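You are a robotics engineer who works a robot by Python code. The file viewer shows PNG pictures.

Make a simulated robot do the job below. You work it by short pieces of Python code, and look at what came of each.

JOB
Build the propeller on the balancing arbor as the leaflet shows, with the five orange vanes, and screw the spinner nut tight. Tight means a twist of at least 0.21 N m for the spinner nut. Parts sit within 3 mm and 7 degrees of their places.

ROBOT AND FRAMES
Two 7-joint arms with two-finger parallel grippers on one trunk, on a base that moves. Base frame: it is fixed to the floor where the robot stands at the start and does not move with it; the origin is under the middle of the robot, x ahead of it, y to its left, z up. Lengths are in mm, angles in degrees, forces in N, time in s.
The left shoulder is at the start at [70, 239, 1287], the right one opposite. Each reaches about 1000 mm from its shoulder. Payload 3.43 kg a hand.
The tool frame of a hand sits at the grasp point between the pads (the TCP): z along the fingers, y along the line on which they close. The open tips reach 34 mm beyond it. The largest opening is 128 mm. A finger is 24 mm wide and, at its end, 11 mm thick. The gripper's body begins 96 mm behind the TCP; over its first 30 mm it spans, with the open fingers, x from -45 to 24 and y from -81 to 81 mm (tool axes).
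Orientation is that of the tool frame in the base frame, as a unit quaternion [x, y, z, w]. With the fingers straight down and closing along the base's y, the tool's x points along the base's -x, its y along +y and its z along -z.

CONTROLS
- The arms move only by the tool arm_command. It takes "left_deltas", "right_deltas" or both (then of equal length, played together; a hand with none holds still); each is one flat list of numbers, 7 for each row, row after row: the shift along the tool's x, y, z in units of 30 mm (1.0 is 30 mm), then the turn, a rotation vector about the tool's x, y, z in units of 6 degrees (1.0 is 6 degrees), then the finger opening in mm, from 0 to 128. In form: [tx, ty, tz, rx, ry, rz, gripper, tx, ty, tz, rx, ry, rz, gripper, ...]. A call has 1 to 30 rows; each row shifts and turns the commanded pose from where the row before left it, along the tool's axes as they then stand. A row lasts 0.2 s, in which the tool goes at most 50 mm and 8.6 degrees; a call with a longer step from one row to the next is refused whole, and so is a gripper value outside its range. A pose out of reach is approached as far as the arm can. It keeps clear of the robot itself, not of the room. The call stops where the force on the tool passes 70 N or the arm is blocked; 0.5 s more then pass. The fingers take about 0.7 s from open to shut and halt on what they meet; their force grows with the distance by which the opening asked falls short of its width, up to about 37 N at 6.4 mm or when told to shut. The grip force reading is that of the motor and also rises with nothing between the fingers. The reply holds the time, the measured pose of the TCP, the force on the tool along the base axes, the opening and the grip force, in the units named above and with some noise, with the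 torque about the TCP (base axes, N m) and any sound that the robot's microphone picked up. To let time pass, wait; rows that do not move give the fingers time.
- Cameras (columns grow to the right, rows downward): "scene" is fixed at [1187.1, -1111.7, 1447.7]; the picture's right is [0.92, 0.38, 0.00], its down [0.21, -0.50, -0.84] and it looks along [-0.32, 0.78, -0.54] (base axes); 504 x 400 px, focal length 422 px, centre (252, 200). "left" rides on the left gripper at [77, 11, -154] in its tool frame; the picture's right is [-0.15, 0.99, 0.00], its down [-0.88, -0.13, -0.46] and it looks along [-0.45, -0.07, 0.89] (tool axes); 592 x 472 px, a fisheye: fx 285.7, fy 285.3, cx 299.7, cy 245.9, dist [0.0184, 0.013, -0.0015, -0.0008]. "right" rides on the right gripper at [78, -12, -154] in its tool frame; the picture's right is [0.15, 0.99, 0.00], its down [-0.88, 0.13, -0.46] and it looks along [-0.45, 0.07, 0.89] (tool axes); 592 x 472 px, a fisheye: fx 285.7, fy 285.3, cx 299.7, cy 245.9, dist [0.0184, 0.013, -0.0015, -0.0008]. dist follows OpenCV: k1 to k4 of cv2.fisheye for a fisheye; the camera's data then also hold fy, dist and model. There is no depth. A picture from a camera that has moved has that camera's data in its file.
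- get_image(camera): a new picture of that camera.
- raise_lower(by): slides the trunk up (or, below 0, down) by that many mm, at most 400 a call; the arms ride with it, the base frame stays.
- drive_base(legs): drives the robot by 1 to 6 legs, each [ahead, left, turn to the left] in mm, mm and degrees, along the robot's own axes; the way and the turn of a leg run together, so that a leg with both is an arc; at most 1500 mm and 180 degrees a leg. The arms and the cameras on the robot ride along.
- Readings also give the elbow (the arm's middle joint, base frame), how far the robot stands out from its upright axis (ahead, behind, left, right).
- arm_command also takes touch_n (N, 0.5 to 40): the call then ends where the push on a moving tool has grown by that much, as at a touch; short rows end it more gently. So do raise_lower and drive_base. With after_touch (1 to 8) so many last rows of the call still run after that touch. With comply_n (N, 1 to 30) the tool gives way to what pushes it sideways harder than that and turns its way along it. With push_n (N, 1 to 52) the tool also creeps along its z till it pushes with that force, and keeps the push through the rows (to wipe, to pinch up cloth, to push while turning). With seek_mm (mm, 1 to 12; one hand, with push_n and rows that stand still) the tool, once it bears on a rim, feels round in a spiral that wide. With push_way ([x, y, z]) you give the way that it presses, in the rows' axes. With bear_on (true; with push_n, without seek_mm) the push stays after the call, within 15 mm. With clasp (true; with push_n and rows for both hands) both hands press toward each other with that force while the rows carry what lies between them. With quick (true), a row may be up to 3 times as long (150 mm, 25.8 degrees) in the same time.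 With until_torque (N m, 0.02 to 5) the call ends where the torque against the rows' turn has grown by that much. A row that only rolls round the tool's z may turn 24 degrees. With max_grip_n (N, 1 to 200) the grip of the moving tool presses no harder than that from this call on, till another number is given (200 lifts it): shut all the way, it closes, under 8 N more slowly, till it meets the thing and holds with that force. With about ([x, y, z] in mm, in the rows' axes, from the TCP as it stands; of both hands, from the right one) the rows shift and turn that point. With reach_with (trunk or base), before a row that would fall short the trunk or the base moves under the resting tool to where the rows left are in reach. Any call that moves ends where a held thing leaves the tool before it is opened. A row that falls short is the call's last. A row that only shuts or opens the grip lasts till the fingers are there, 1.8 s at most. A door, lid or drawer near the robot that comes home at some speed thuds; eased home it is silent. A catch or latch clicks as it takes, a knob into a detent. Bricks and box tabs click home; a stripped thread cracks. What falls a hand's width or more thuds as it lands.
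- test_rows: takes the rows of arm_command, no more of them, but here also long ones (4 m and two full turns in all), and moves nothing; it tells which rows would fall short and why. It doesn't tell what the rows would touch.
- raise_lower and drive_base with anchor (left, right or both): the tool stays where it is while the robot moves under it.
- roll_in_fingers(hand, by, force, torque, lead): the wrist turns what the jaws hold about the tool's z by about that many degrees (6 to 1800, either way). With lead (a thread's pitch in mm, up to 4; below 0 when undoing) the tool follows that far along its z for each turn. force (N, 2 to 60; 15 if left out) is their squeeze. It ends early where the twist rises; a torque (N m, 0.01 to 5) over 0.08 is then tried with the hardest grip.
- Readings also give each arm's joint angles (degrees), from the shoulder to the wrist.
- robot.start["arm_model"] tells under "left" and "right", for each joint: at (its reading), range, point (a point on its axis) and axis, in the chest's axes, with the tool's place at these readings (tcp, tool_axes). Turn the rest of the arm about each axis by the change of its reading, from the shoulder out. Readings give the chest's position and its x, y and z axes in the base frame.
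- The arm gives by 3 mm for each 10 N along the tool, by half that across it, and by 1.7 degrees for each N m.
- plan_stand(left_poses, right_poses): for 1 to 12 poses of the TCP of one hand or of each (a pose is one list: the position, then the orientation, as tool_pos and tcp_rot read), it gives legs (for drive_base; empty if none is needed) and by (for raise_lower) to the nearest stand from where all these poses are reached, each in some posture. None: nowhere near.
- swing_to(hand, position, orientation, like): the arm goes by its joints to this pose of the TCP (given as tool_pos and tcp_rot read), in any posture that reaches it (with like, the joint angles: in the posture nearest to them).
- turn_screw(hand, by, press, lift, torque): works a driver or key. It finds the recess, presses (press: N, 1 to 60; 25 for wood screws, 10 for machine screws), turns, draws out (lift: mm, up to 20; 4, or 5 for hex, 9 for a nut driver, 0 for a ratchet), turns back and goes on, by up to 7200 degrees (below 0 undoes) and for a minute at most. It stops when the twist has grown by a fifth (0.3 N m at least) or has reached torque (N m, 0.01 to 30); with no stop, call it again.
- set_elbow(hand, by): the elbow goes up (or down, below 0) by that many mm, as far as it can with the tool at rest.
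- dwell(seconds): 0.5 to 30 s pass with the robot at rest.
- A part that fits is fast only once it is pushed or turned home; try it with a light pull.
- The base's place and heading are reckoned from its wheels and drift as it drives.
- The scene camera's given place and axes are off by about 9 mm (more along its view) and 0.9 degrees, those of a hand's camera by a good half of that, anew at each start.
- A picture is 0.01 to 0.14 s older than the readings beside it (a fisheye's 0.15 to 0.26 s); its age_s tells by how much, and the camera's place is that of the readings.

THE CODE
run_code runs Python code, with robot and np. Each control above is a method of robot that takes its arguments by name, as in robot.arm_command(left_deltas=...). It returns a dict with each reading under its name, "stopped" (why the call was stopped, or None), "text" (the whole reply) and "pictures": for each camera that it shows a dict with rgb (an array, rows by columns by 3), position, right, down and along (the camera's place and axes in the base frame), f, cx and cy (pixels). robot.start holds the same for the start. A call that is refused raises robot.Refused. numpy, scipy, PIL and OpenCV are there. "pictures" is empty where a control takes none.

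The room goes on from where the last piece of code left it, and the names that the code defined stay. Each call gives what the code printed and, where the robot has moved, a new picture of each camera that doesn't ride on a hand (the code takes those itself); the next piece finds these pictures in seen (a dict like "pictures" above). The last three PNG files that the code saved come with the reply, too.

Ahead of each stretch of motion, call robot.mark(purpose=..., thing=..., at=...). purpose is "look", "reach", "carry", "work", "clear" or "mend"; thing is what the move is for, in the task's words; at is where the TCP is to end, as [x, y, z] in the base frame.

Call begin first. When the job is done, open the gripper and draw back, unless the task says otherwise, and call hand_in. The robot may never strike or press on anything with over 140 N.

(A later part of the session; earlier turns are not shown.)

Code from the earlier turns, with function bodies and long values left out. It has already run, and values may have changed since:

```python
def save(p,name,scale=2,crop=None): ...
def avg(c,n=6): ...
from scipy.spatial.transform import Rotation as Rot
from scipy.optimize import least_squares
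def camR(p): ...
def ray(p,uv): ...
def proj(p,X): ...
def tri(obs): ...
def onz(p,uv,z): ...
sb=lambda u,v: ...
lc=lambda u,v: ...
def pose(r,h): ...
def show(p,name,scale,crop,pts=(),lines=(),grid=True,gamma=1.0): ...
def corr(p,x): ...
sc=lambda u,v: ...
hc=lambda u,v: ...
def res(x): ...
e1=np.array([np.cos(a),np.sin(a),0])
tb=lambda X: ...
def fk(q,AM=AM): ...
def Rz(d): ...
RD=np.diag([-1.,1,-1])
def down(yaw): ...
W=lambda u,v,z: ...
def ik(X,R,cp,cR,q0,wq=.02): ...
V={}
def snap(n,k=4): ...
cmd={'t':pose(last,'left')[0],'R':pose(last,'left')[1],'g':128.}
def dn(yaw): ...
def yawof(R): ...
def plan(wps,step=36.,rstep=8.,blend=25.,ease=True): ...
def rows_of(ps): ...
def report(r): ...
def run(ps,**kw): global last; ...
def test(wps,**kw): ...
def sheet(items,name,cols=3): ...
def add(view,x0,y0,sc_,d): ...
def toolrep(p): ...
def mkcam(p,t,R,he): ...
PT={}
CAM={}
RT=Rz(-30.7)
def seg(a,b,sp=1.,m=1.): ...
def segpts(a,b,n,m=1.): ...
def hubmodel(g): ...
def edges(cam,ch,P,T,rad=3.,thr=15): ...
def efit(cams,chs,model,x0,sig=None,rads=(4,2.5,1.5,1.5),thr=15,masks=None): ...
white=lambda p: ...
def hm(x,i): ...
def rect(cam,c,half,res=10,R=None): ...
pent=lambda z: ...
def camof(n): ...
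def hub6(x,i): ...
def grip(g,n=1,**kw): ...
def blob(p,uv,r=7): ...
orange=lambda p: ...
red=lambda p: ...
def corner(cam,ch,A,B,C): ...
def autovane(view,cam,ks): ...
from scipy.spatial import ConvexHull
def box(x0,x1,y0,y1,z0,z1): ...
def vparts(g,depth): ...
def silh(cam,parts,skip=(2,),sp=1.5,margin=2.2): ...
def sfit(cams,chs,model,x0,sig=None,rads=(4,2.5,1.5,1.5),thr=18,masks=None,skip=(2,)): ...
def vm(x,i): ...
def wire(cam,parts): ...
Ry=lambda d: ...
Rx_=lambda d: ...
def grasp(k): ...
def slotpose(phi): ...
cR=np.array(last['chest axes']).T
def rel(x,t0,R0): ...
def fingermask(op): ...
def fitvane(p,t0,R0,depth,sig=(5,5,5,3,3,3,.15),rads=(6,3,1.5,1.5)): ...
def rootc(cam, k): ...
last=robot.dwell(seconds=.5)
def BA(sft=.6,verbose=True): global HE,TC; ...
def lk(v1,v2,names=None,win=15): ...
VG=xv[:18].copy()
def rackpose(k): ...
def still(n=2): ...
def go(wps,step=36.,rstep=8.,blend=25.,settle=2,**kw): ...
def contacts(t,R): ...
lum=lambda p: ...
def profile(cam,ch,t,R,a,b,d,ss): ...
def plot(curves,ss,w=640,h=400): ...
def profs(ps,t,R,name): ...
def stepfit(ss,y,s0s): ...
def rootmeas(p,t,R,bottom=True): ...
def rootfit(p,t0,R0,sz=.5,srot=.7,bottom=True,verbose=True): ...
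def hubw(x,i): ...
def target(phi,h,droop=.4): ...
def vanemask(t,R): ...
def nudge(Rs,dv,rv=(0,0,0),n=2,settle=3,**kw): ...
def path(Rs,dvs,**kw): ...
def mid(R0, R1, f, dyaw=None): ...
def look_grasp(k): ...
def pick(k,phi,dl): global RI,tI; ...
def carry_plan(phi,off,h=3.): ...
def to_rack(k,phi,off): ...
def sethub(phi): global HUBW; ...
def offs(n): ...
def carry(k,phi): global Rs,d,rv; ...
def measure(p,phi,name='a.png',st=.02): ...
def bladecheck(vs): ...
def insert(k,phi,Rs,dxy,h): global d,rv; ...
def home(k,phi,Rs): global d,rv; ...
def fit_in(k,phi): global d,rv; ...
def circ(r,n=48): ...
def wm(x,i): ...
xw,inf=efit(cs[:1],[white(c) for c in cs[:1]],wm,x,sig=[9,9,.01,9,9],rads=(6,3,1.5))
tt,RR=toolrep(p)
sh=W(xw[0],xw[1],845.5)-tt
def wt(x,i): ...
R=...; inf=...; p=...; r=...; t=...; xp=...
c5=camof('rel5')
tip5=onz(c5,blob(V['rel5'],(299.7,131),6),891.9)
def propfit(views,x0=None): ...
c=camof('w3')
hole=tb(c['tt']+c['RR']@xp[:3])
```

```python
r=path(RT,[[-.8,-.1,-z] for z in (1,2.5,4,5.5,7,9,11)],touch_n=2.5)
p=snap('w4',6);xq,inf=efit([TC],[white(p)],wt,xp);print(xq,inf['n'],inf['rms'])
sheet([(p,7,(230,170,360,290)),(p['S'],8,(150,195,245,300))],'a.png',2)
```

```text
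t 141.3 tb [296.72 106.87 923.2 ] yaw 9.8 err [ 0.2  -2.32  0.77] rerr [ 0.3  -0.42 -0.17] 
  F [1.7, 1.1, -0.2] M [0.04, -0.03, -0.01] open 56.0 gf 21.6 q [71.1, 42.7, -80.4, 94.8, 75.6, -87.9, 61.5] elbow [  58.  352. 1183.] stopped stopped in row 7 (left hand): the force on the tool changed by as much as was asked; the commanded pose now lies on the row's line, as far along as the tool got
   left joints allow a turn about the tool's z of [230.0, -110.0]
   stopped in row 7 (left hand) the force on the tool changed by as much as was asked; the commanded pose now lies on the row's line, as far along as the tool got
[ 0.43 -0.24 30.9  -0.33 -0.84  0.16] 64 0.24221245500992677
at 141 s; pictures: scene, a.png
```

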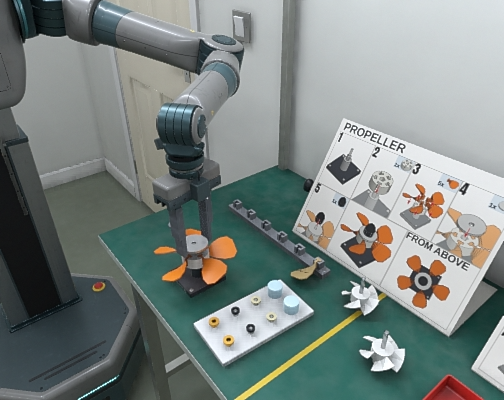

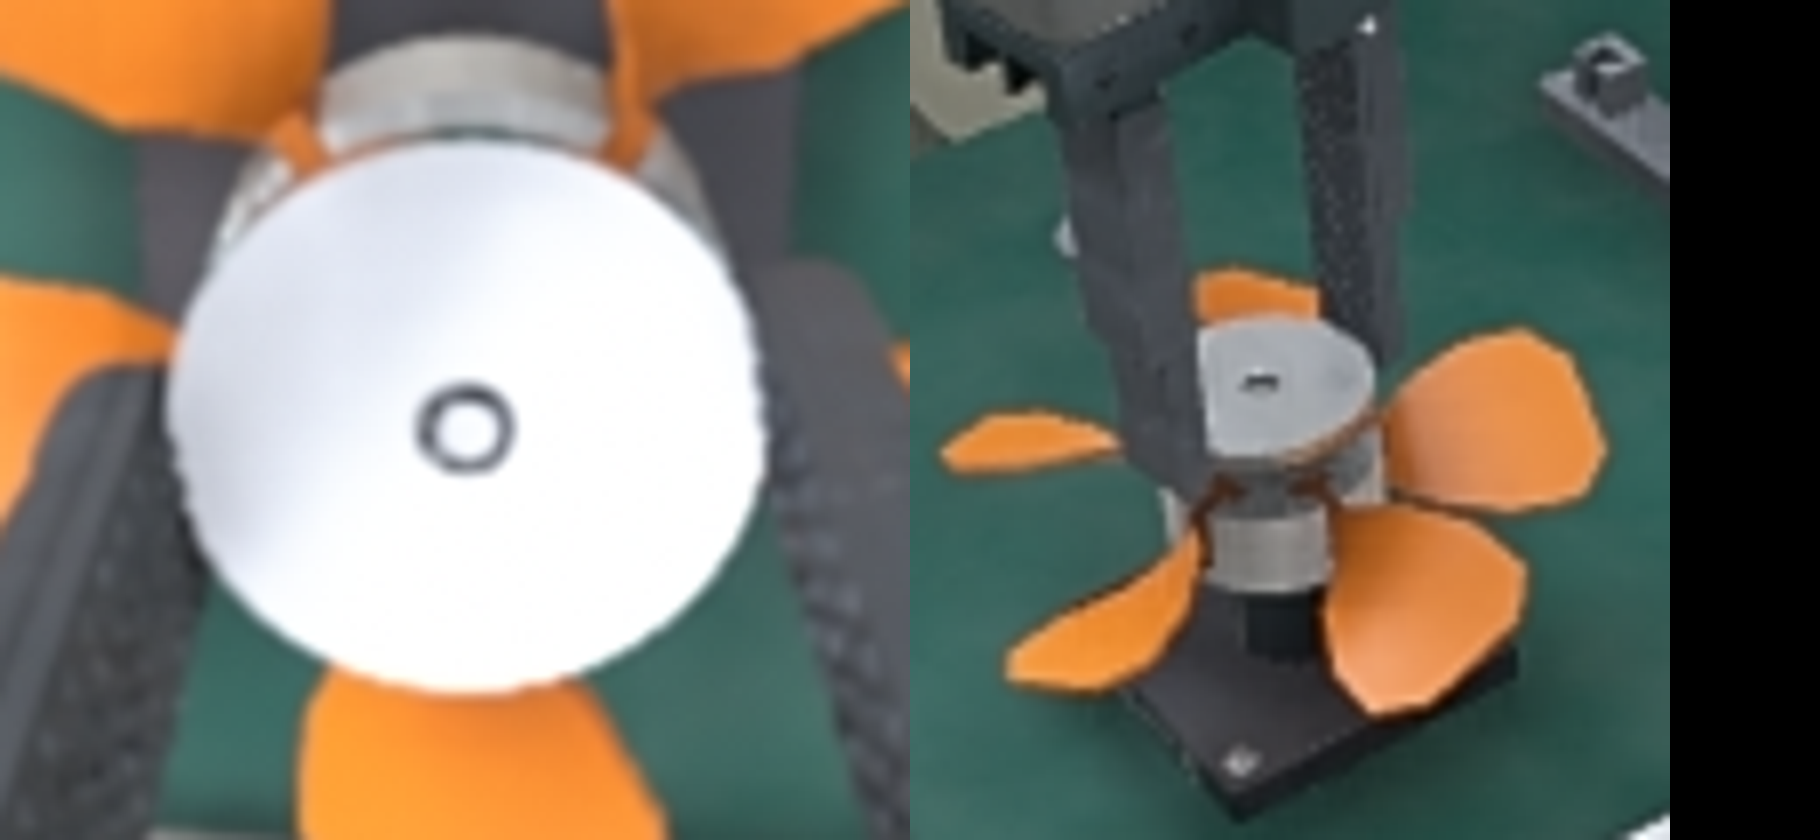

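```python
cmd['t']=cmd['t']+[0,0,3.]
r=path(RT,[[.2,.4,-z] for z in (1,2.5,4.5,7,9.5,12,14,15.5,16.5,17,17,17)],touch_n=4)
p=snap('w5',6);xq,inf=efit([TC],[white(p)],wt,xp);print(xq,inf['n'],inf['rms'])
sheet([(p,7,(230,170,360,290)),(p['S'],8,(150,195,245,300))],'a.png',2)
```

```text
t 144.1 tb [296.6  105.51 907.1 ] yaw 9.8 err [-0.98 -3.66 -1.33] rerr [ 0.21 -0.28 -0.17] 
  F [-0.4, -0.9, -0.1] M [-0.01, 0.0, -0.01] open 55.7 gf 21.2 q [69.9, 42.5, -80.5, 94.0, 74.8, -86.8, 61.0] elbow [  57.  345. 1177.] stopped stopped in row 12 (left hand): the force on the tool changed by as much as was asked; the commanded pose now lies on the row's line, as far along as the tool got
   left_mean force [1.27, -1.22, 3.2]
   right_mean force [-0.23, -0.11, -0.39]
   left joints allow a turn about the tool's z of [230.0, -110.0]
   stopped in row 12 (left hand) the force on the tool changed by as much as was asked; the commanded pose now lies on the row's line, as far along as the tool got
[ 0.68 -0.04 28.94 -0.43 -0.43 -0.25] 60 0.23540340805520318
at 144 s; pictures: scene, a.png
```

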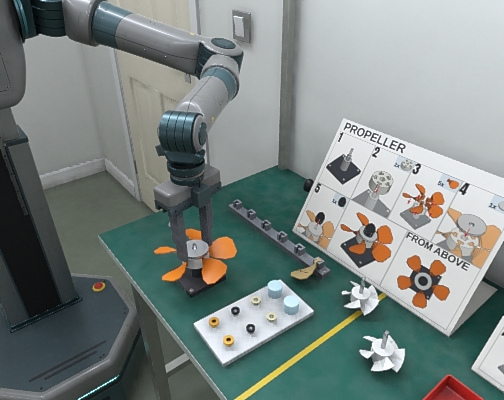

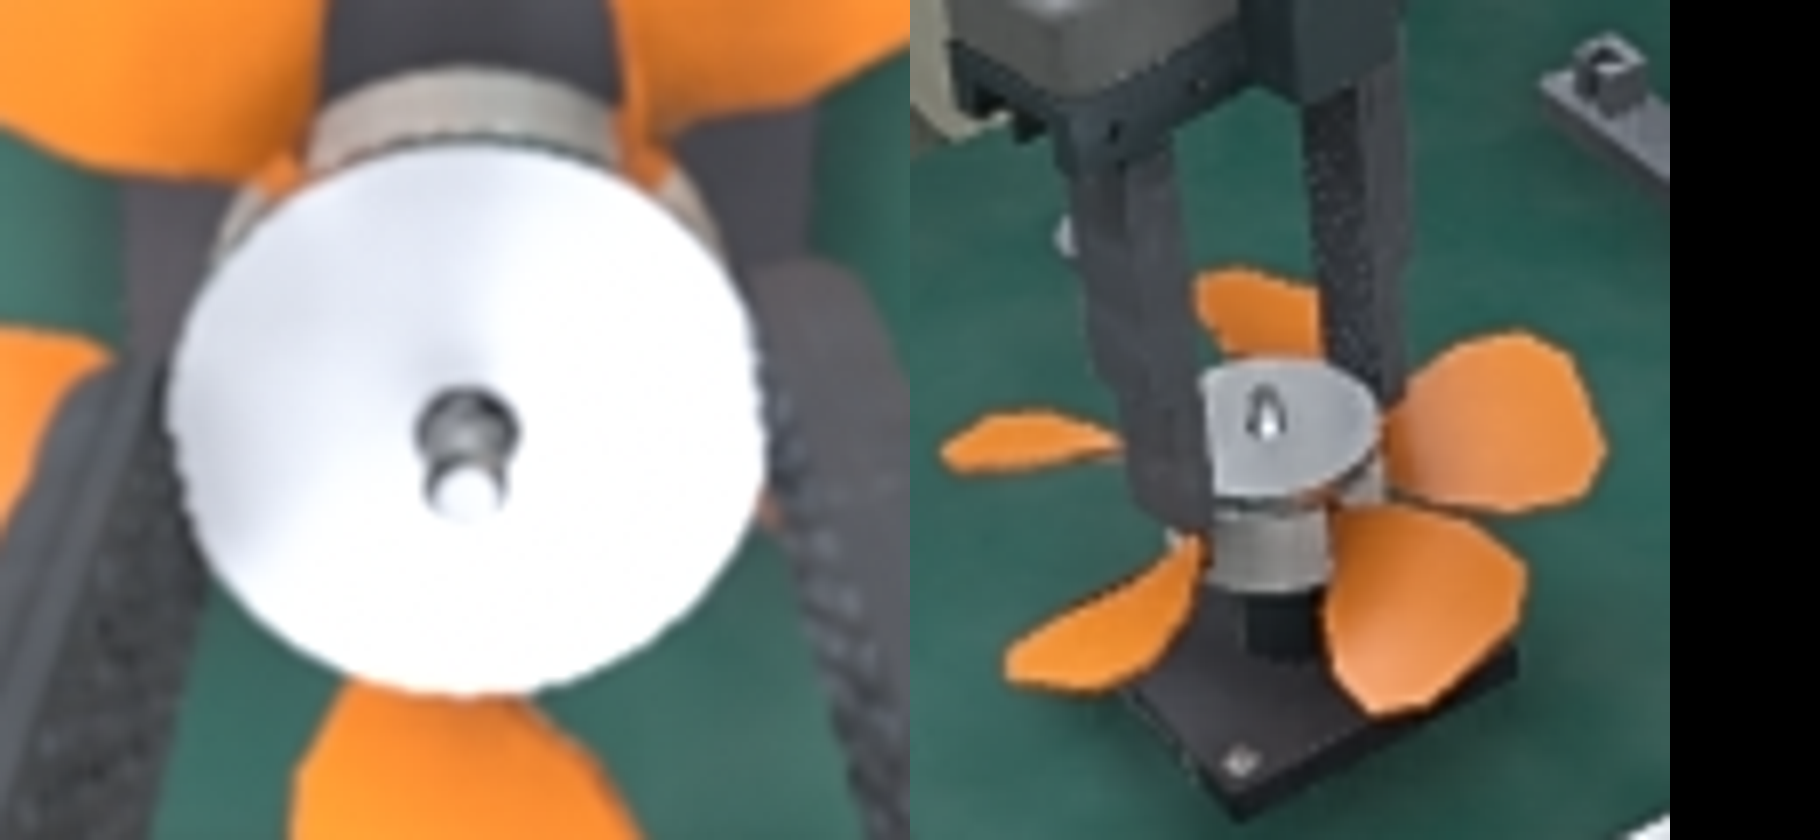

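```python
robot.mark(purpose='clear',thing='cover plate',at=W(296.5,106.4,960).tolist())
r=run([(cmd['t']+[0,0,.5],cmd['R'],64.),(cmd['t']+[0,0,1.5],cmd['R'],64.),(cmd['t']+[0,0,1.5],cmd['R'],64.)])
p=snap('w6',8);xq,inf=efit([TC],[white(p)],wt,xq);print(xq,inf['n'],inf['rms'])
sheet([(p,7,(230,170,360,290)),(p['S'],8,(150,195,245,300))],'a.png',2)
N0=W(183,558,812);its=[]
for v in ['S','L0']+[k for k in V if k!='L0']:
    c=CAM[v] if v in CAM else camof(v);u=proj(c,N0)[0]
    if 15<u[0]<580 and 12<u[1]<330 and np.hypot(u[0]-300,u[1]-246)<325:
        print(v,u,end='; ')
        if v in ['S','L0','v0','rel5','g5e','g2e','g1e','s1a','s4a','w3','g1a','g3e','s5a','h3']: its.append((c,8,(u[0]-25,u[1]-25,u[0]+25,u[1]+25),proj(c,[N0]),(),True,.6));print('*')
sheet(its,'b.png',3)
```

```text
t 145.1 tb [297.05 106.71 910.  ] yaw 9.8 err [ 0.02 -2.86  0.07] rerr [ 0.35 -0.19 -0.17] 
  F [-0.7, 0.3, 0.3] M [-0.03, -0.01, -0.03] open 63.6 gf 0.1 q [70.0, 42.5, -80.5, 93.9, 74.9, -86.9, 60.9] elbow [  59.  350. 1175.] stopped None
   left joints allow a turn about the tool's z of [230.0, -110.0]
[ 0.94 -0.52 30.9  -0.3  -0.09 -0.26] 62 0.2182996056970501
S [308.62 184.65]; *
L0 [300.65 307.64]; *
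v0 [532.61 226.54]; *
s5a [553.56  59.05]; *
s5b [555.12  62.09]; s5c [558.1   62.37]; s5d [565.69  63.36]; rel5 [565.27  63.82]; *
at 145 s; pictures: scene, a.png, b.png
```

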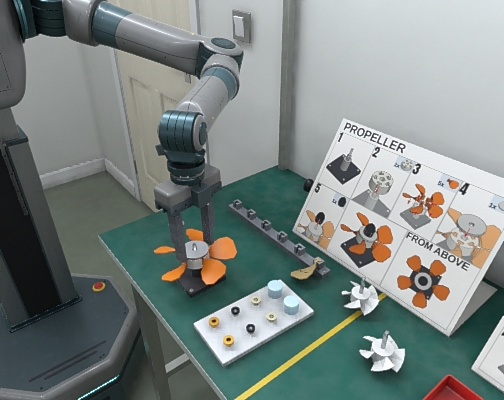

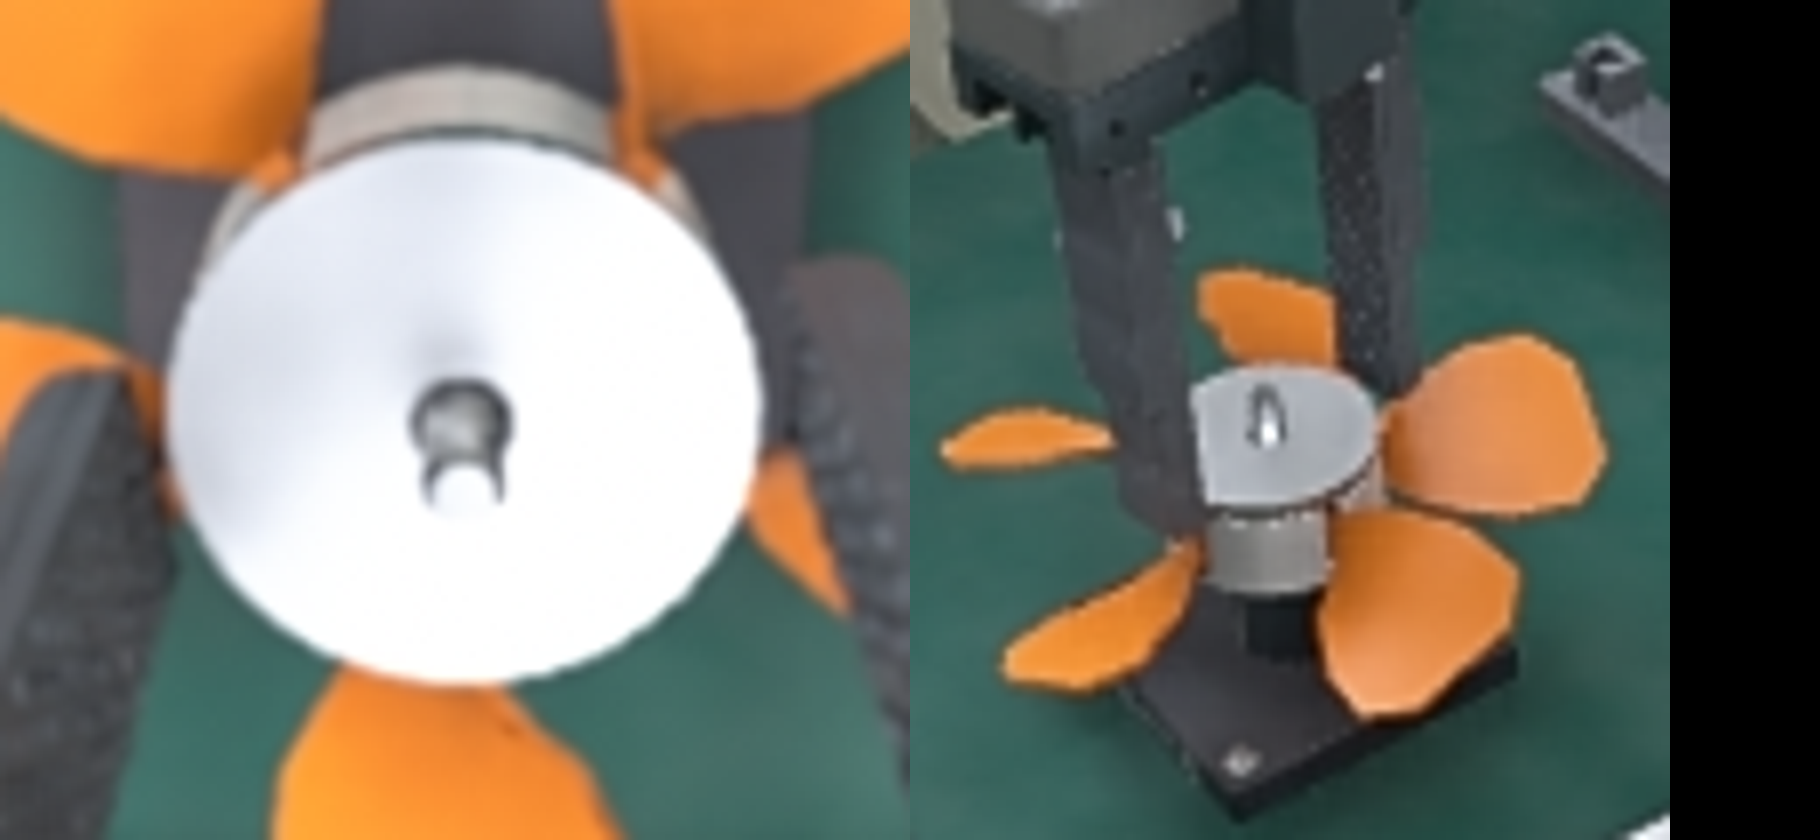

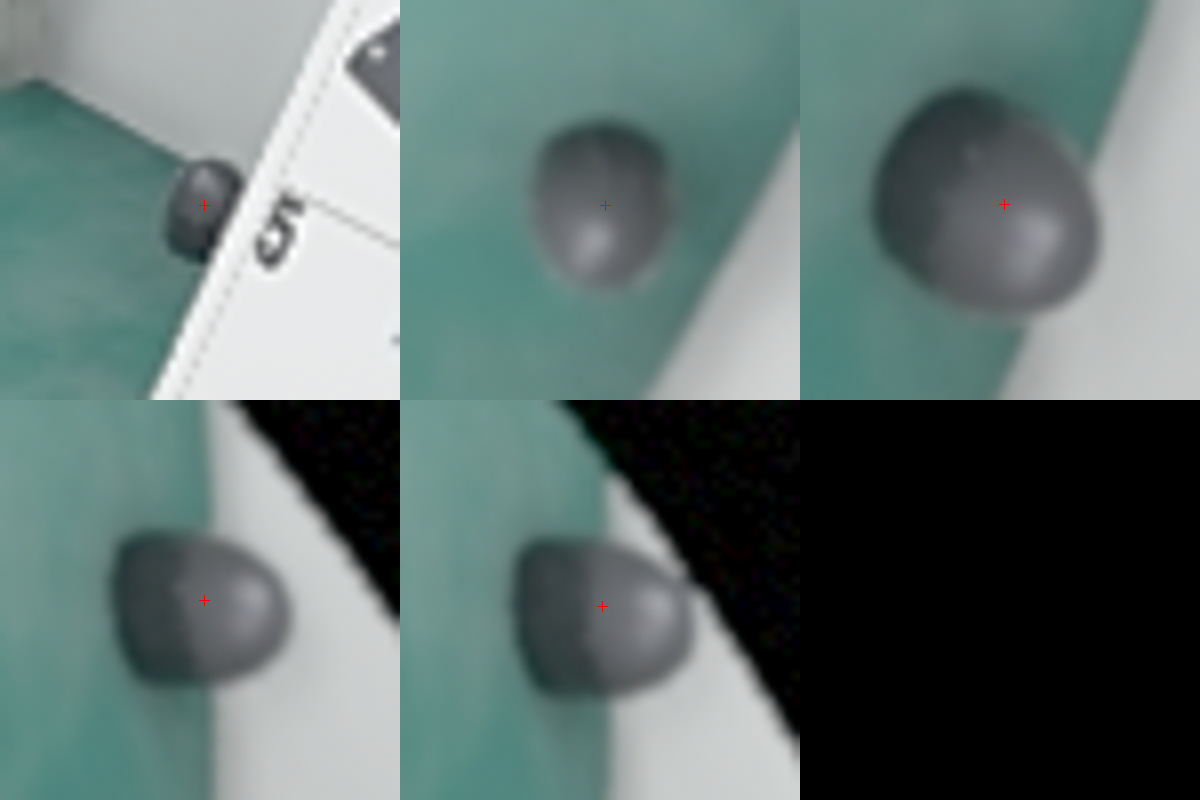

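```python
def nutpts(g):
    r_,hc_,H,e=g;a=np.arange(20)*2*np.pi/20
    prof=[(r_,0),(r_,hc_)]+[(r_*(1-s_**2)**e,hc_+(H-hc_)*s_) for s_ in (.25,.5,.7,.85,.95,.995)]
    return np.vstack([np.c_[rr*np.cos(a),rr*np.sin(a),z+0*a] for rr,z in prof])
def nfit(cams,chs,model,x0,sig,rads=(4,2.5,1.5),masks=None,thr=5):
    x=np.array(x0,float);x0=x.copy()
    for rad in rads:
        E=[]
        for i,(c,ch) in enumerate(zip(cams,chs)):
            A=model(x,i);I=ConvexHull(proj(c,A)).vertices[::-1];J=np.roll(I,-1);L=np.linalg.norm(A[J]-A[I],axis=1)
            rep=np.maximum(1,(L/2.5).astype(int));F=np.concatenate([(np.arange(n)+.5)/n for n in rep])[:,None];I=np.repeat(I,rep);J=np.repeat(J,rep)
            T=A[J]-A[I];T/=np.linalg.norm(T,axis=1)[:,None];e,n,ok=edges(c,ch,A[I]*(1-F)+A[J]*F,T,rad,thr)
            if masks is not None: ok&=masks[i](e,n)
            E.append((e[ok],n[ok],I[ok],J[ok],F[ok]))
        def f(x):
            out=[]
            for i,c in enumerate(cams):
                A=model(x,i);e,n,I,J,F=E[i];out.append(((proj(c,A[I]*(1-F)+A[J]*F)-e)*n).sum(1)/.25)
            return np.concatenate(out+[(x-x0)/np.array(sig)])
        s=least_squares(f,x,loss='cauchy',f_scale=2);x=s.x
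    nn=sum(len(e[0]) for e in E)
    return x,dict(n=nn,rms=float(np.median(np.abs(s.fun[:nn]))*1.48*.25),E=E)
dark=lambda p:-p['rgb'][...,1].astype(float)
cs=[CAM['v0'],CAM['L0'],camof('s5a'),camof('s5b')]
xn,inf=nfit(cs,[dark(c) for c in cs],lambda x,i:W(*x[:3])+nutpts(x[3:7]),[183,555,798,15,15,36,.5],[9,9,.5,3,2,6,.1]);print(xn,inf['n'],inf['rms'])
h0=CAM['h0'];v0=CAM['v0']
print('post',[tb(onz(h0,(u/2,v/2),798)).round(0) for u,v in ((927,485),(952,449))],[tb(onz(v0,(u/2,v/2),798)).round(0) for u,v in ((1127,257),(1132,220))])
print('back edge',tb(onz(h0,(989/2,432/2),798)),tb(onz(h0,(903/2,572/2),798)),tb(onz(v0,(480+470/6,180),798)))
print('skirt top corner',(lambda a:(tb(a[0]),a[1]))(tri([(CAM['L0'],(735/2,104/2)),(h0,(822/2,46/2))])))
print('leaflet',tb(onz(v0,(756/2,597/2),798)),tb(onz(v0,(993/2,601/2),798)),tb(onz(camof('rel5'),(993/2,269/2),798)),tb(onz(camof('rel5'),(1117/2,279/2),798)))
cp=np.array([161.5,-433.7,1286]);qn=np.array(last['left_joint angles'])
def nutR(tilt): return Rot.from_rotvec(e1*np.radians(tilt)).as_matrix()@dn(90)
for tilt in (10,15,20):
    R=nutR(tilt);t=W(xn[0],xn[1],806)-28*R[:,2];q,e,pts=ik(t,R,cp,cR,np.array([50,70,-70,75,80,-65,90.]))
    E_,W_=tb(pts[3]),tb(pts[5]);L=[E_+(W_-E_)*f for f in np.linspace(0,1,50)]
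    print(tilt,RT.T@R[:,2],q.round(0),round(e,1),'elbow',E_.round(0),'wrist',W_.round(0),'forearm axis to post',min(np.hypot(max(abs(l[0]-30)-15,0),562-l[1]) for l in L).round(0))
show(V['h0']['S'],'a.png',5,(130,0,330,200))
sheet([(h0,4,(340,0,480,160)),(CAM['L0'],4,(300,20,440,180))],'b.png')
```

```text
[185.02 557.79 797.89  15.97   9.21  33.18   0.46] 164 0.16167707728527086
post [array([ 53., 574., 798.]), array([ 30., 576., 798.])] [array([ 55., 577., 798.]), array([ 32., 574., 798.])]
back edge [ 13.31 592.53 798.  ] [102.9  594.13 798.  ] [118.71 593.5  798.  ]
skirt top corner (array([-441.81,  598.31,   49.76]), [4.2, 4.2])
leaflet [308.53 379.3  798.  ] [305.13 568.   798.  ] [306.64 386.72 798.  ] [305.28 575.82 798.  ]
10 [-0.    0.17 -0.98] [ 51.  72. -72.  73.  74. -69.  95.] 0.0 elbow [-127.  483. 1192.] wrist [ 185.  512. 1066.] forearm axis to post 63.0
15 [-0.    0.26 -0.97] [ 52.  72. -73.  76.  67. -70. 101.] 0.0 elbow [-127.  483. 1191.] wrist [ 185.  490. 1061.] forearm axis to post 76.0
20 [-0.    0.34 -0.94] [ 52.  71. -75.  79.  61. -71. 106.] 0.0 elbow [-125.  481. 1189.] wrist [ 185.  468. 1054.] forearm axis to post 87.0
at 145 s; pictures: a.png, b.png
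```

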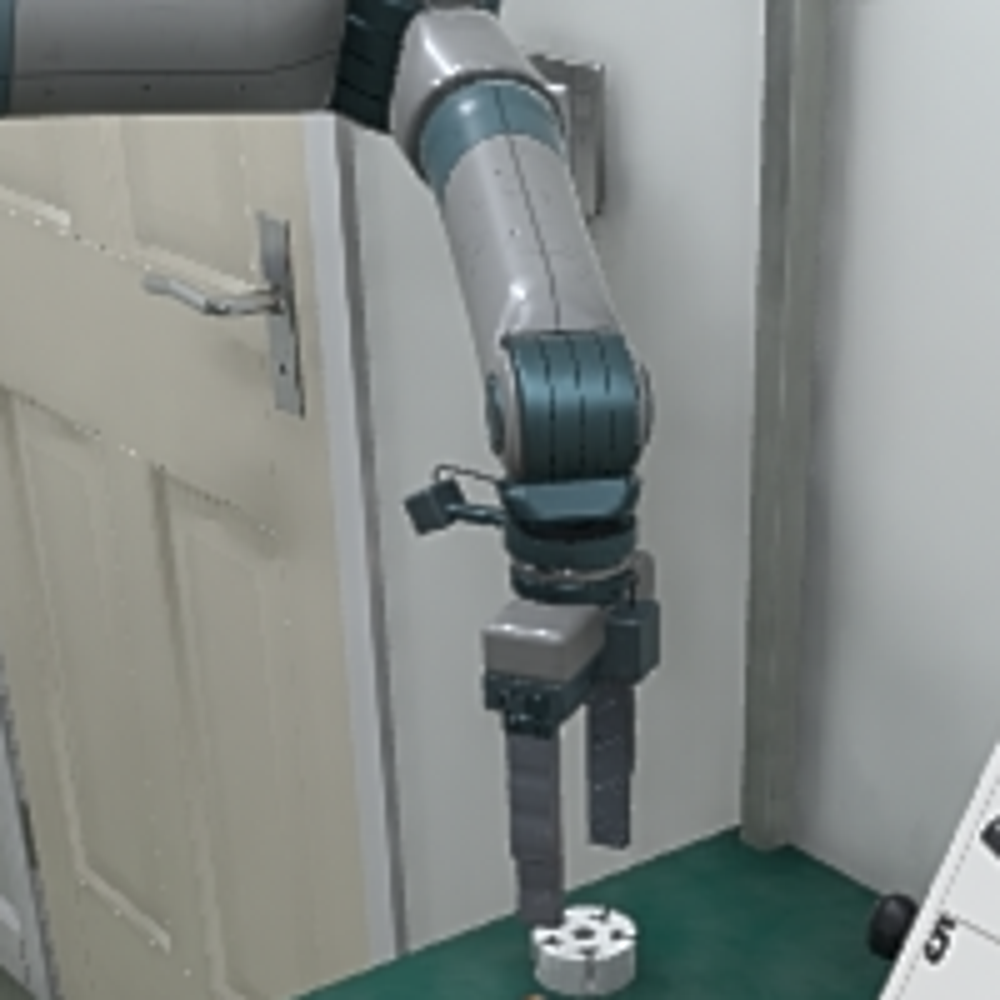

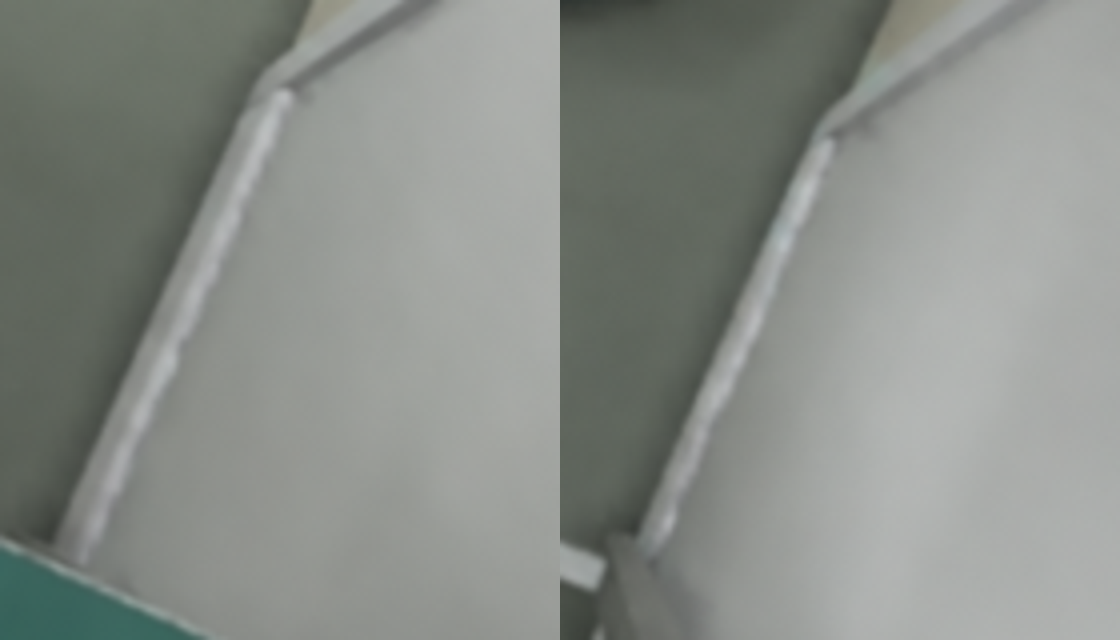

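```python
OFF=np.array([-.4,-2.8,-.6]);RC=Rot.from_rotvec(np.radians([-.22,.22,.15])).as_matrix()
TILT=8;Rn_=nutR(TILT);tg=W(xn[0],xn[1],808)-28.5*Rn_[:,2]
robot.mark(purpose='reach',thing='spinner nut',at=tg.tolist())
R=RC@Rn_;t=tg-OFF;R0=cmd['R']
wps=[(cmd['t']+[0,0,55],R0,64),(W(235,260,965),mid(R0,R,.55),60),(W(187,430,930),R,56),(W(185,500,905),R,56)]
test(wps+[(t-40*R[:,2],R,56),(t,R,56)])
r=go(wps,step=34,blend=18)
p=snap('n0',8);c=camof('n0')
cs=[CAM['v0'],CAM['L0'],camof('s5a'),camof('s5b'),c]
xn,inf=nfit(cs,[dark(c) for c in cs],lambda x,i:W(*x[:3])+nutpts(x[3:7]),xn,[9,9,.5,3,2,6,.1]);print(xn,inf['n'],inf['rms'])
u=proj(c,W(*xn[:3]))[0]
save(p,'left.png',2);show(p,'a.png',10,(u[0]-40,u[1]-40,u[0]+40,u[1]+40),(),wire(c,[W(*xn[:3])+nutpts(xn[3:7])]),gamma=.6)
show(p['S'],'b.png',4,(150,0,400,230))
```

```text
every row is in reach
t 149.3 tb [186.71 499.18 907.5 ] yaw 89.8 err [ 1.06 -1.58  2.5 ] rerr [ 0.35 -0.32 -0.36] 
  F [-0.5, -1.4, -0.3] M [0.0, -0.03, -0.01] open 57.7 gf 0.1 q [60.4, 76.5, -75.1, 86.9, 75.7, -77.3, 102.4] elbow [-143.  492. 1230.] stopped None
   left_mean force [0.17, 0.11, -0.08]
   right_mean force [0.3, 0.01, -0.44]
   left joints allow a turn about the tool's z of [270.0, -70.0]
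[184.89 558.04 797.73  15.88   9.14  32.92   0.42] 197 0.28159336261993567
at 149 s; pictures: scene, left.png, a.png, b.png
```

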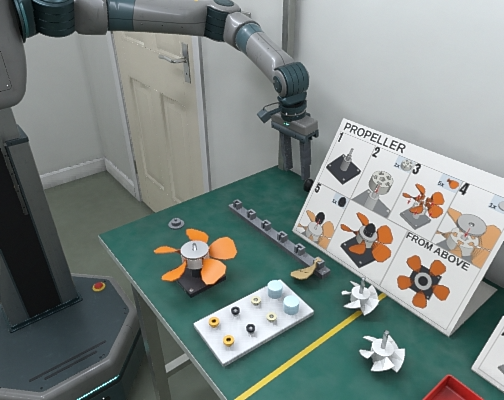

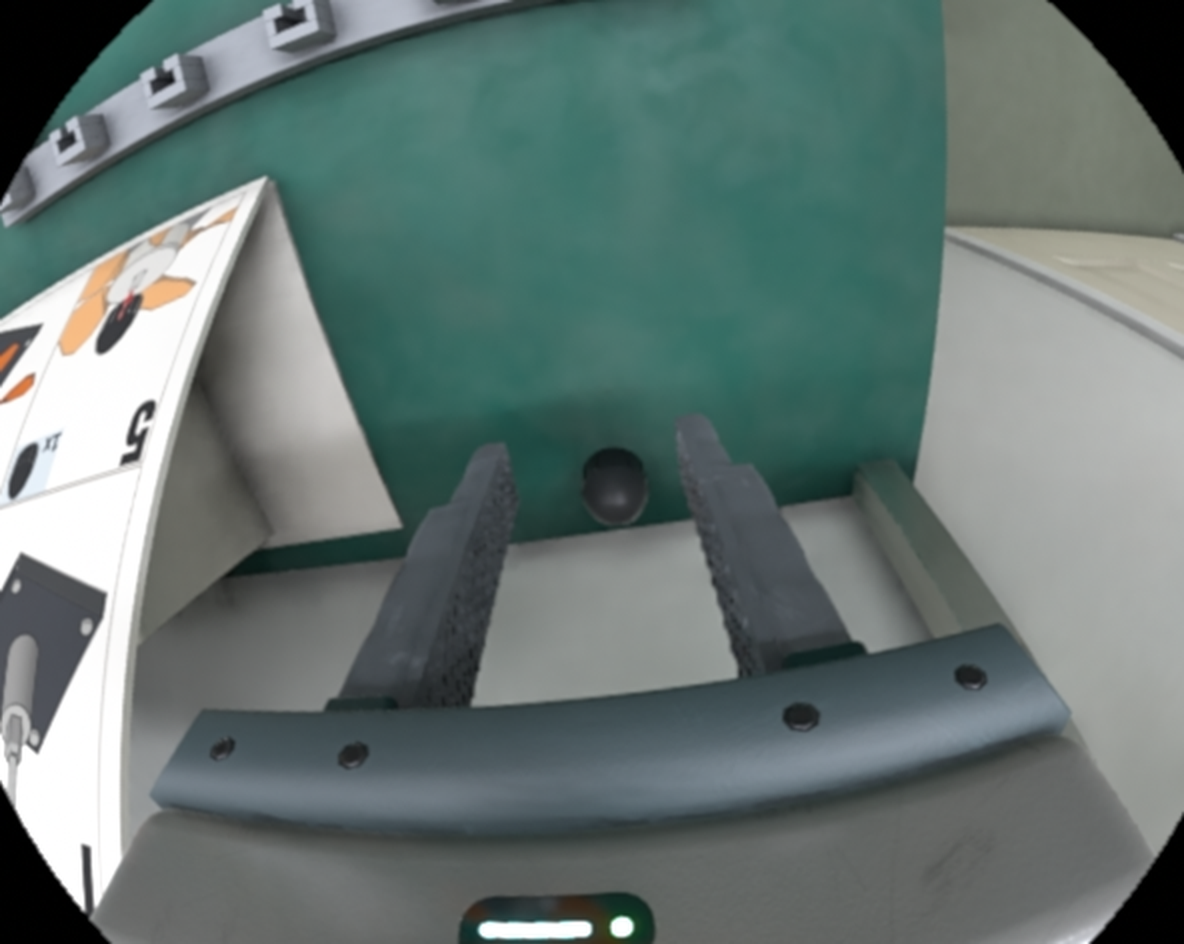

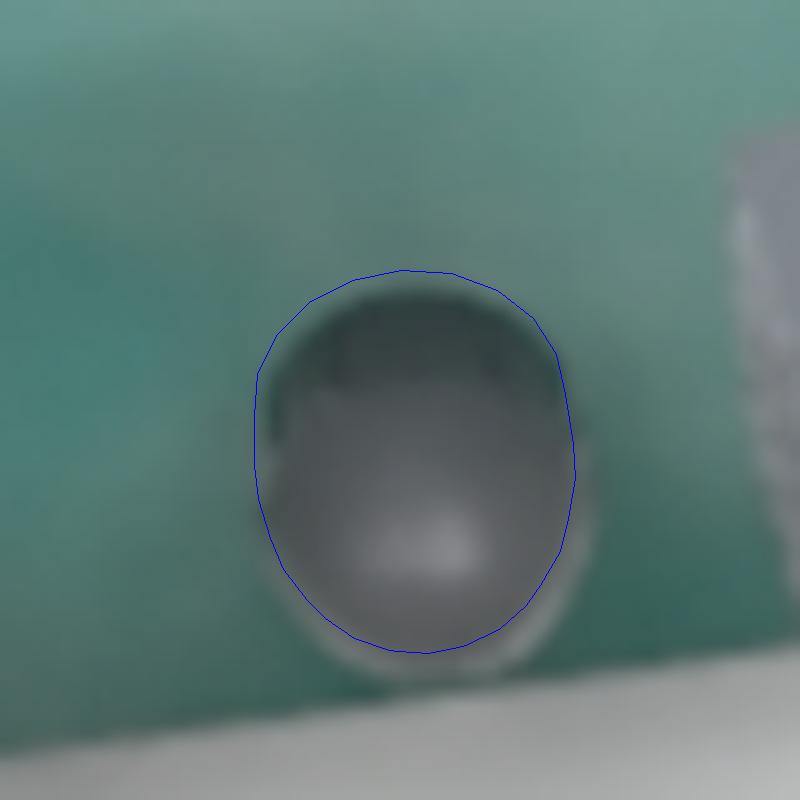

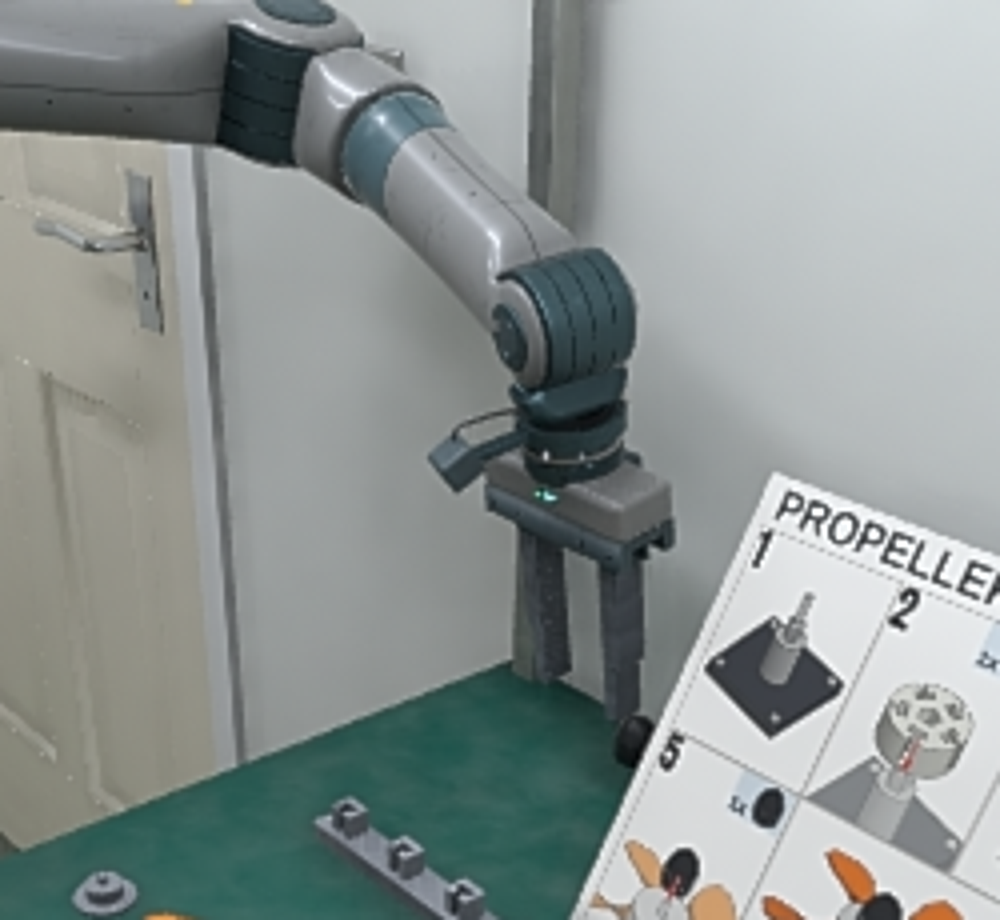

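```python
print('back edge',tb(onz(c,(570/2,535/2),798)),tb(onz(c,(820/2,499/2),798)),'left edge',tb(onz(c,(945/2,230/2),798)),'leaflet',tb(onz(c,(402/2,527/2),798)),tb(onz(c,(268/2,179/2),798)))
print(RT.T@(p['t']-c['tt']),last['chest position'])
t=W(185.3,559,808)-28.5*Rn_[:,2]-np.array([0,-2.3,0])
ps=plan([(t-42*R[:,2],R,52),(t-18*R[:,2],R,50)],step=16,blend=10)
r=run(ps[:-3]);r=run(ps[-3:]+[ps[-1]]*2,touch_n=6)
p=snap('n1',8);c=camof('n1')
u=proj(c,W(*xn[:3]))[0]
show(p,'a.png',7,(u[0]-80,u[1]-50,u[0]+80,u[1]+80),(),wire(c,[W(*xn[:3])+nutpts(xn[3:7])])+[proj(c,[W(u_,593.5,798) for u_ in range(120,260,10)])],gamma=.6)
show(p['S'],'b.png',4,(150,0,400,230))
```

```text
back edge [213.6  595.48 798.  ] [ 72.45 595.81 798.  ] left edge [ 11.73 450.28 798.  ] leaflet [305.81 574.22 798.  ] [309.06 380.97 798.  ]
[-0.07  0.27  0.48] [160.3, -432.3, 1285.0]
t 150.8 tb [187.19 539.71 884.1 ] yaw 89.8 err [ 1.1  -3.73  1.48] rerr [ 0.15 -0.43 -0.37] 
  F [0.9, -0.7, 0.5] M [-0.01, -0.02, 0.03] open 51.8 gf 0.0 q [58.2, 75.7, -74.8, 78.8, 77.1, -73.3, 95.5] elbow [-141.  490. 1222.] stopped None
   left joints allow a turn about the tool's z of [260.0, -70.0]
t 152.8 tb [186.13 551.29 856.5 ] yaw 89.8 err [ 0.01 -3.85  2.44] rerr [ 0.25 -0.37 -0.37] 
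  F [0.4, -0.5, -0.9] M [-0.02, 0.02, 0.02] open 51.8 gf 0.2 q [55.6, 74.1, -75.1, 74.4, 77.4, -69.8, 93.1] elbow [-134.  485. 1211.] stopped None
   left_mean force [0.2, 0.29, -0.05]
   right_mean force [-0.23, -0.2, 0.14]
   left joints allow a turn about the tool's z of [260.0, -80.0]
at 153 s; pictures: scene, a.png, b.png
```

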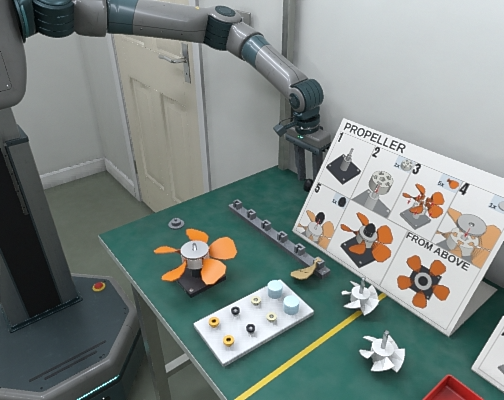

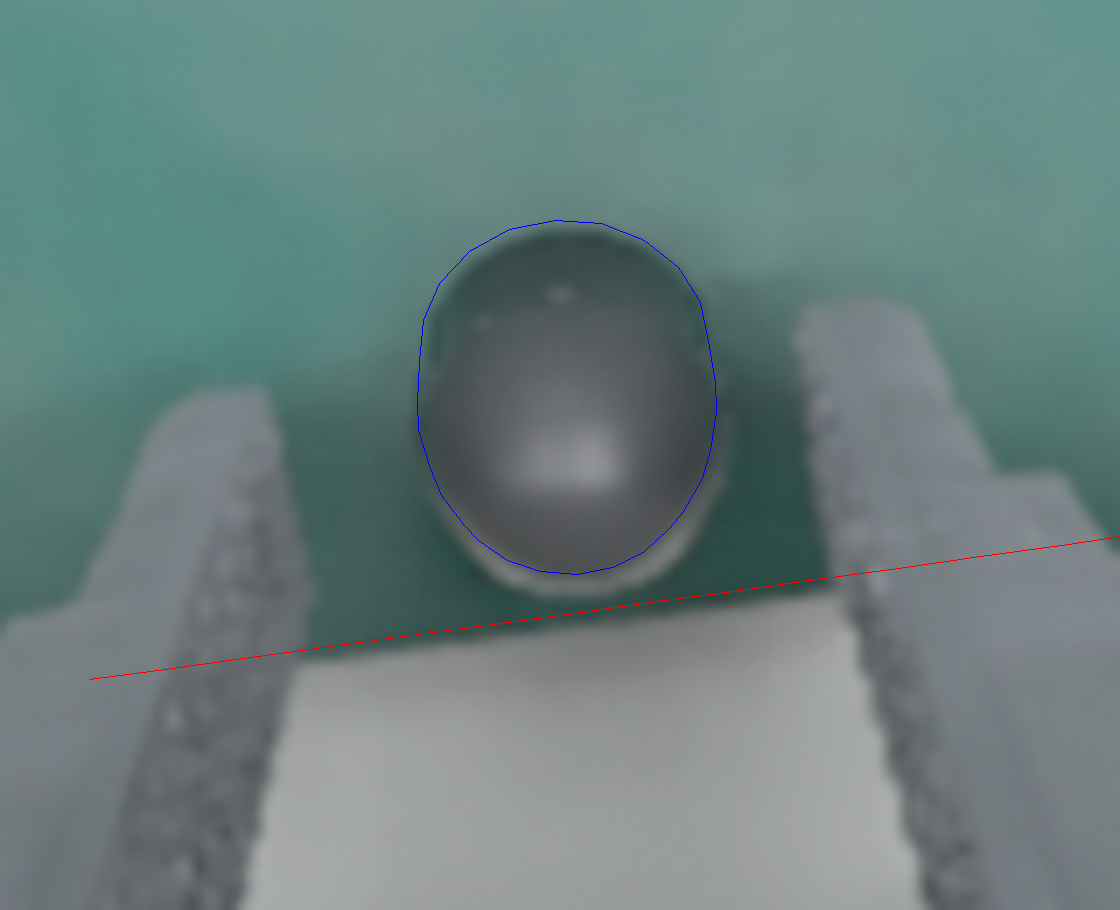

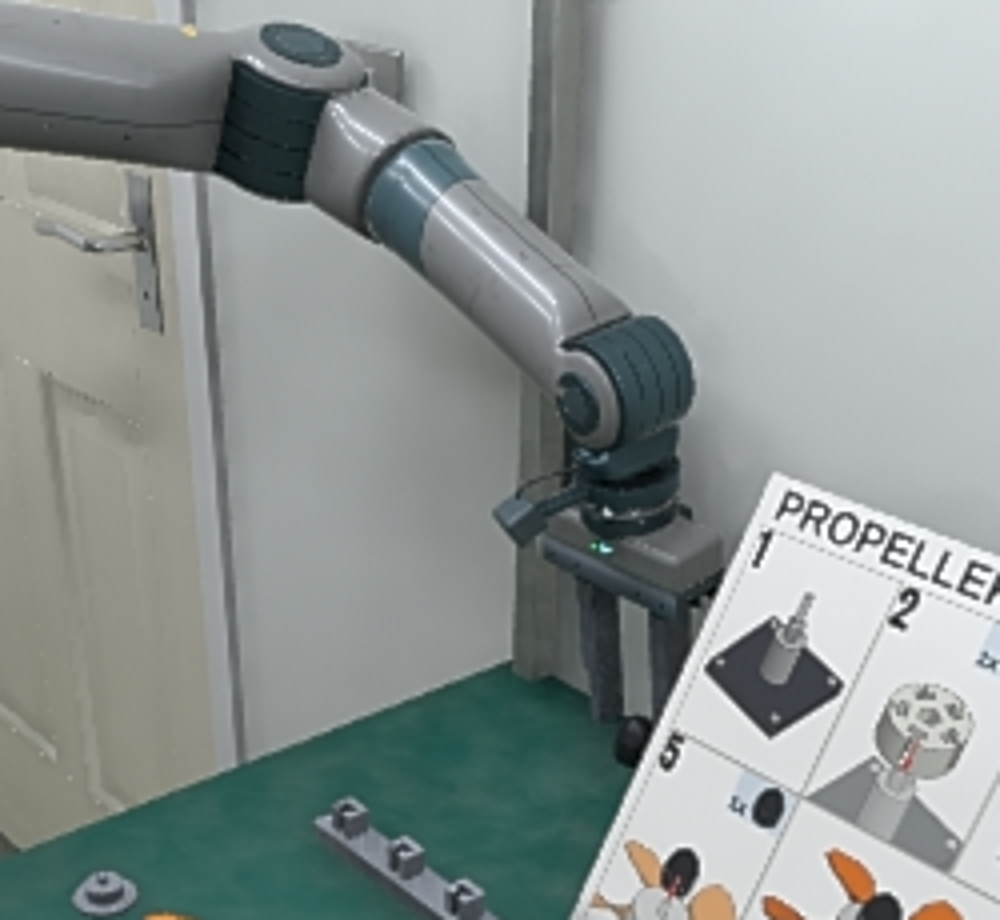

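```python
nong=lambda p:2*(p['rgb'][...,0].astype(float)-p['rgb'][...,1].astype(float))
cs=[];chs=[];mks=[]
for v in ['n0','n1']:
    c=camof(v);vv=proj(c,W(184.1,559.6,810))[0][1]
    cs+=[c,c];chs+=[dark(c),nong(c)];mks+=[lambda e,n,vv=vv:e[:,1]<vv-2,lambda e,n,vv=vv:e[:,1]>vv+2]
for v in ['s5a','s5b']:
    c=camof(v);cs+=[c];chs+=[dark(c)];mks+=[lambda e,n:e[:,0]>0]
def m(x,i):
    o=[x[7:10],x[7:10],0,0,x[10:13],x[13:16]][i];return W(*(x[:3]+o))+nutpts(x[3:7])
x,inf=nfit(cs,chs,m,np.r_[184.1,559.6,798,15.9,13,35,.5,np.zeros(9)],[9,9,.1,3,2,6,.1]+[1,1,1]+[2,2,2]*2,masks=mks,thr=3);print(x,inf['n'],inf['rms'])
xn=x[:7];NG=xn[3:7]
c=camof('n1');show(c,'b.png',8,(u[0]-40,u[1]-40,u[0]+40,u[1]+50),(),wire(c,[m(x,2)]),gamma=.6)
tg=W(xn[0],xn[1],808)-28.5*Rn_[:,2];sh=tg-c['tt'];print(RT.T@sh)
if np.linalg.norm(RT.T@sh-[-2,4.3,-20])<3:
    t=cmd['t']+sh
    r=run([(t-h*R[:,2],R,46.) for h in (15,10,5.5,2,0,0,0)],touch_n=5)
    p=snap('n2',8);c=camof('n2');u=proj(c,W(*xn[:3]))[0]
    show(p,'a.png',7,(u[0]-80,u[1]-50,u[0]+80,u[1]+80),(),wire(c,[W(*xn[:3])+nutpts(NG)]),gamma=.6)
```

```text
[184.3  556.03 804.2   15.82  13.17  33.41   0.54  -0.23   0.16   0.11   0.84   0.9   -5.94   1.01   0.3   -5.83] 156 0.17573432090552676
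[ -2.48   0.74 -20.03]
at 153 s; pictures: b.png
```

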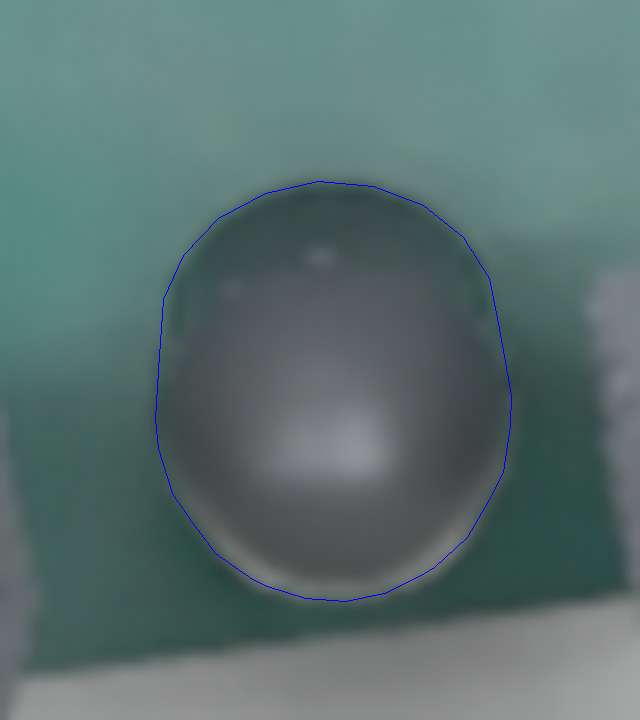

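```python
def m(x,i):
    o=[x[6:8],x[6:8],0,0,x[8:10],x[10:12]][i];return W(*(x[:2]+o),798)+nutpts(x[2:6])
x,inf=nfit(cs,chs,m,np.r_[184.1,559.6,15.9,13,35,.5,np.zeros(6)],[9,9,3,2,6,.1]+[3]*6,masks=mks,thr=3);print(x,inf['n'],inf['rms'])
xn=np.r_[x[:2],798,x[2:6]];NG=xn[3:7]
c=camof('n1');show(c,'b.png',8,(u[0]-40,u[1]-40,u[0]+40,u[1]+50),(),wire(c,[m(x,2)]),gamma=.6)
tg=W(xn[0],xn[1],808)-28.5*Rn_[:,2];sh=tg-c['tt'];print(RT.T@sh)
if np.linalg.norm(RT.T@sh-[-2,4.3,-20])<3:
    t=cmd['t']+sh
    r=run([(t-h*R[:,2],R,46.) for h in (15,10,5.5,2,0,0,0)],touch_n=5)
    p=snap('n2',8);c=camof('n2');u=proj(c,W(*xn[:3]))[0]
    show(p,'a.png',7,(u[0]-80,u[1]-50,u[0]+80,u[1]+80),(),wire(c,[W(*xn[:3])+nutpts(NG)]),gamma=.6)
```

```text
[184.68 559.15  16.01  15.29  32.59   0.46  -0.39   1.02   0.26  -1.53   0.35  -1.76] 189 0.17552732285864253
[ -2.09   3.87 -20.03]
t 154.3 tb [186.65 556.48 836.  ] yaw 89.8 err [ 2.93 -4.05  1.97] rerr [ 0.2  -0.27 -0.36] 
  F [0.1, 0.2, -0.1] M [-0.01, 0.03, 0.0] open 46.0 gf 0.1 q [56.7, 73.2, -79.2, 72.0, 78.7, -66.7, 92.3] elbow [-126.  486. 1205.] stopped None
   left_mean force [0.02, 0.01, -0.24]
   right_mean force [0.27, 0.37, 0.02]
   left joints allow a turn about the tool's z of [260.0, -80.0]
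at 154 s; pictures: scene, b.png, a.png
```

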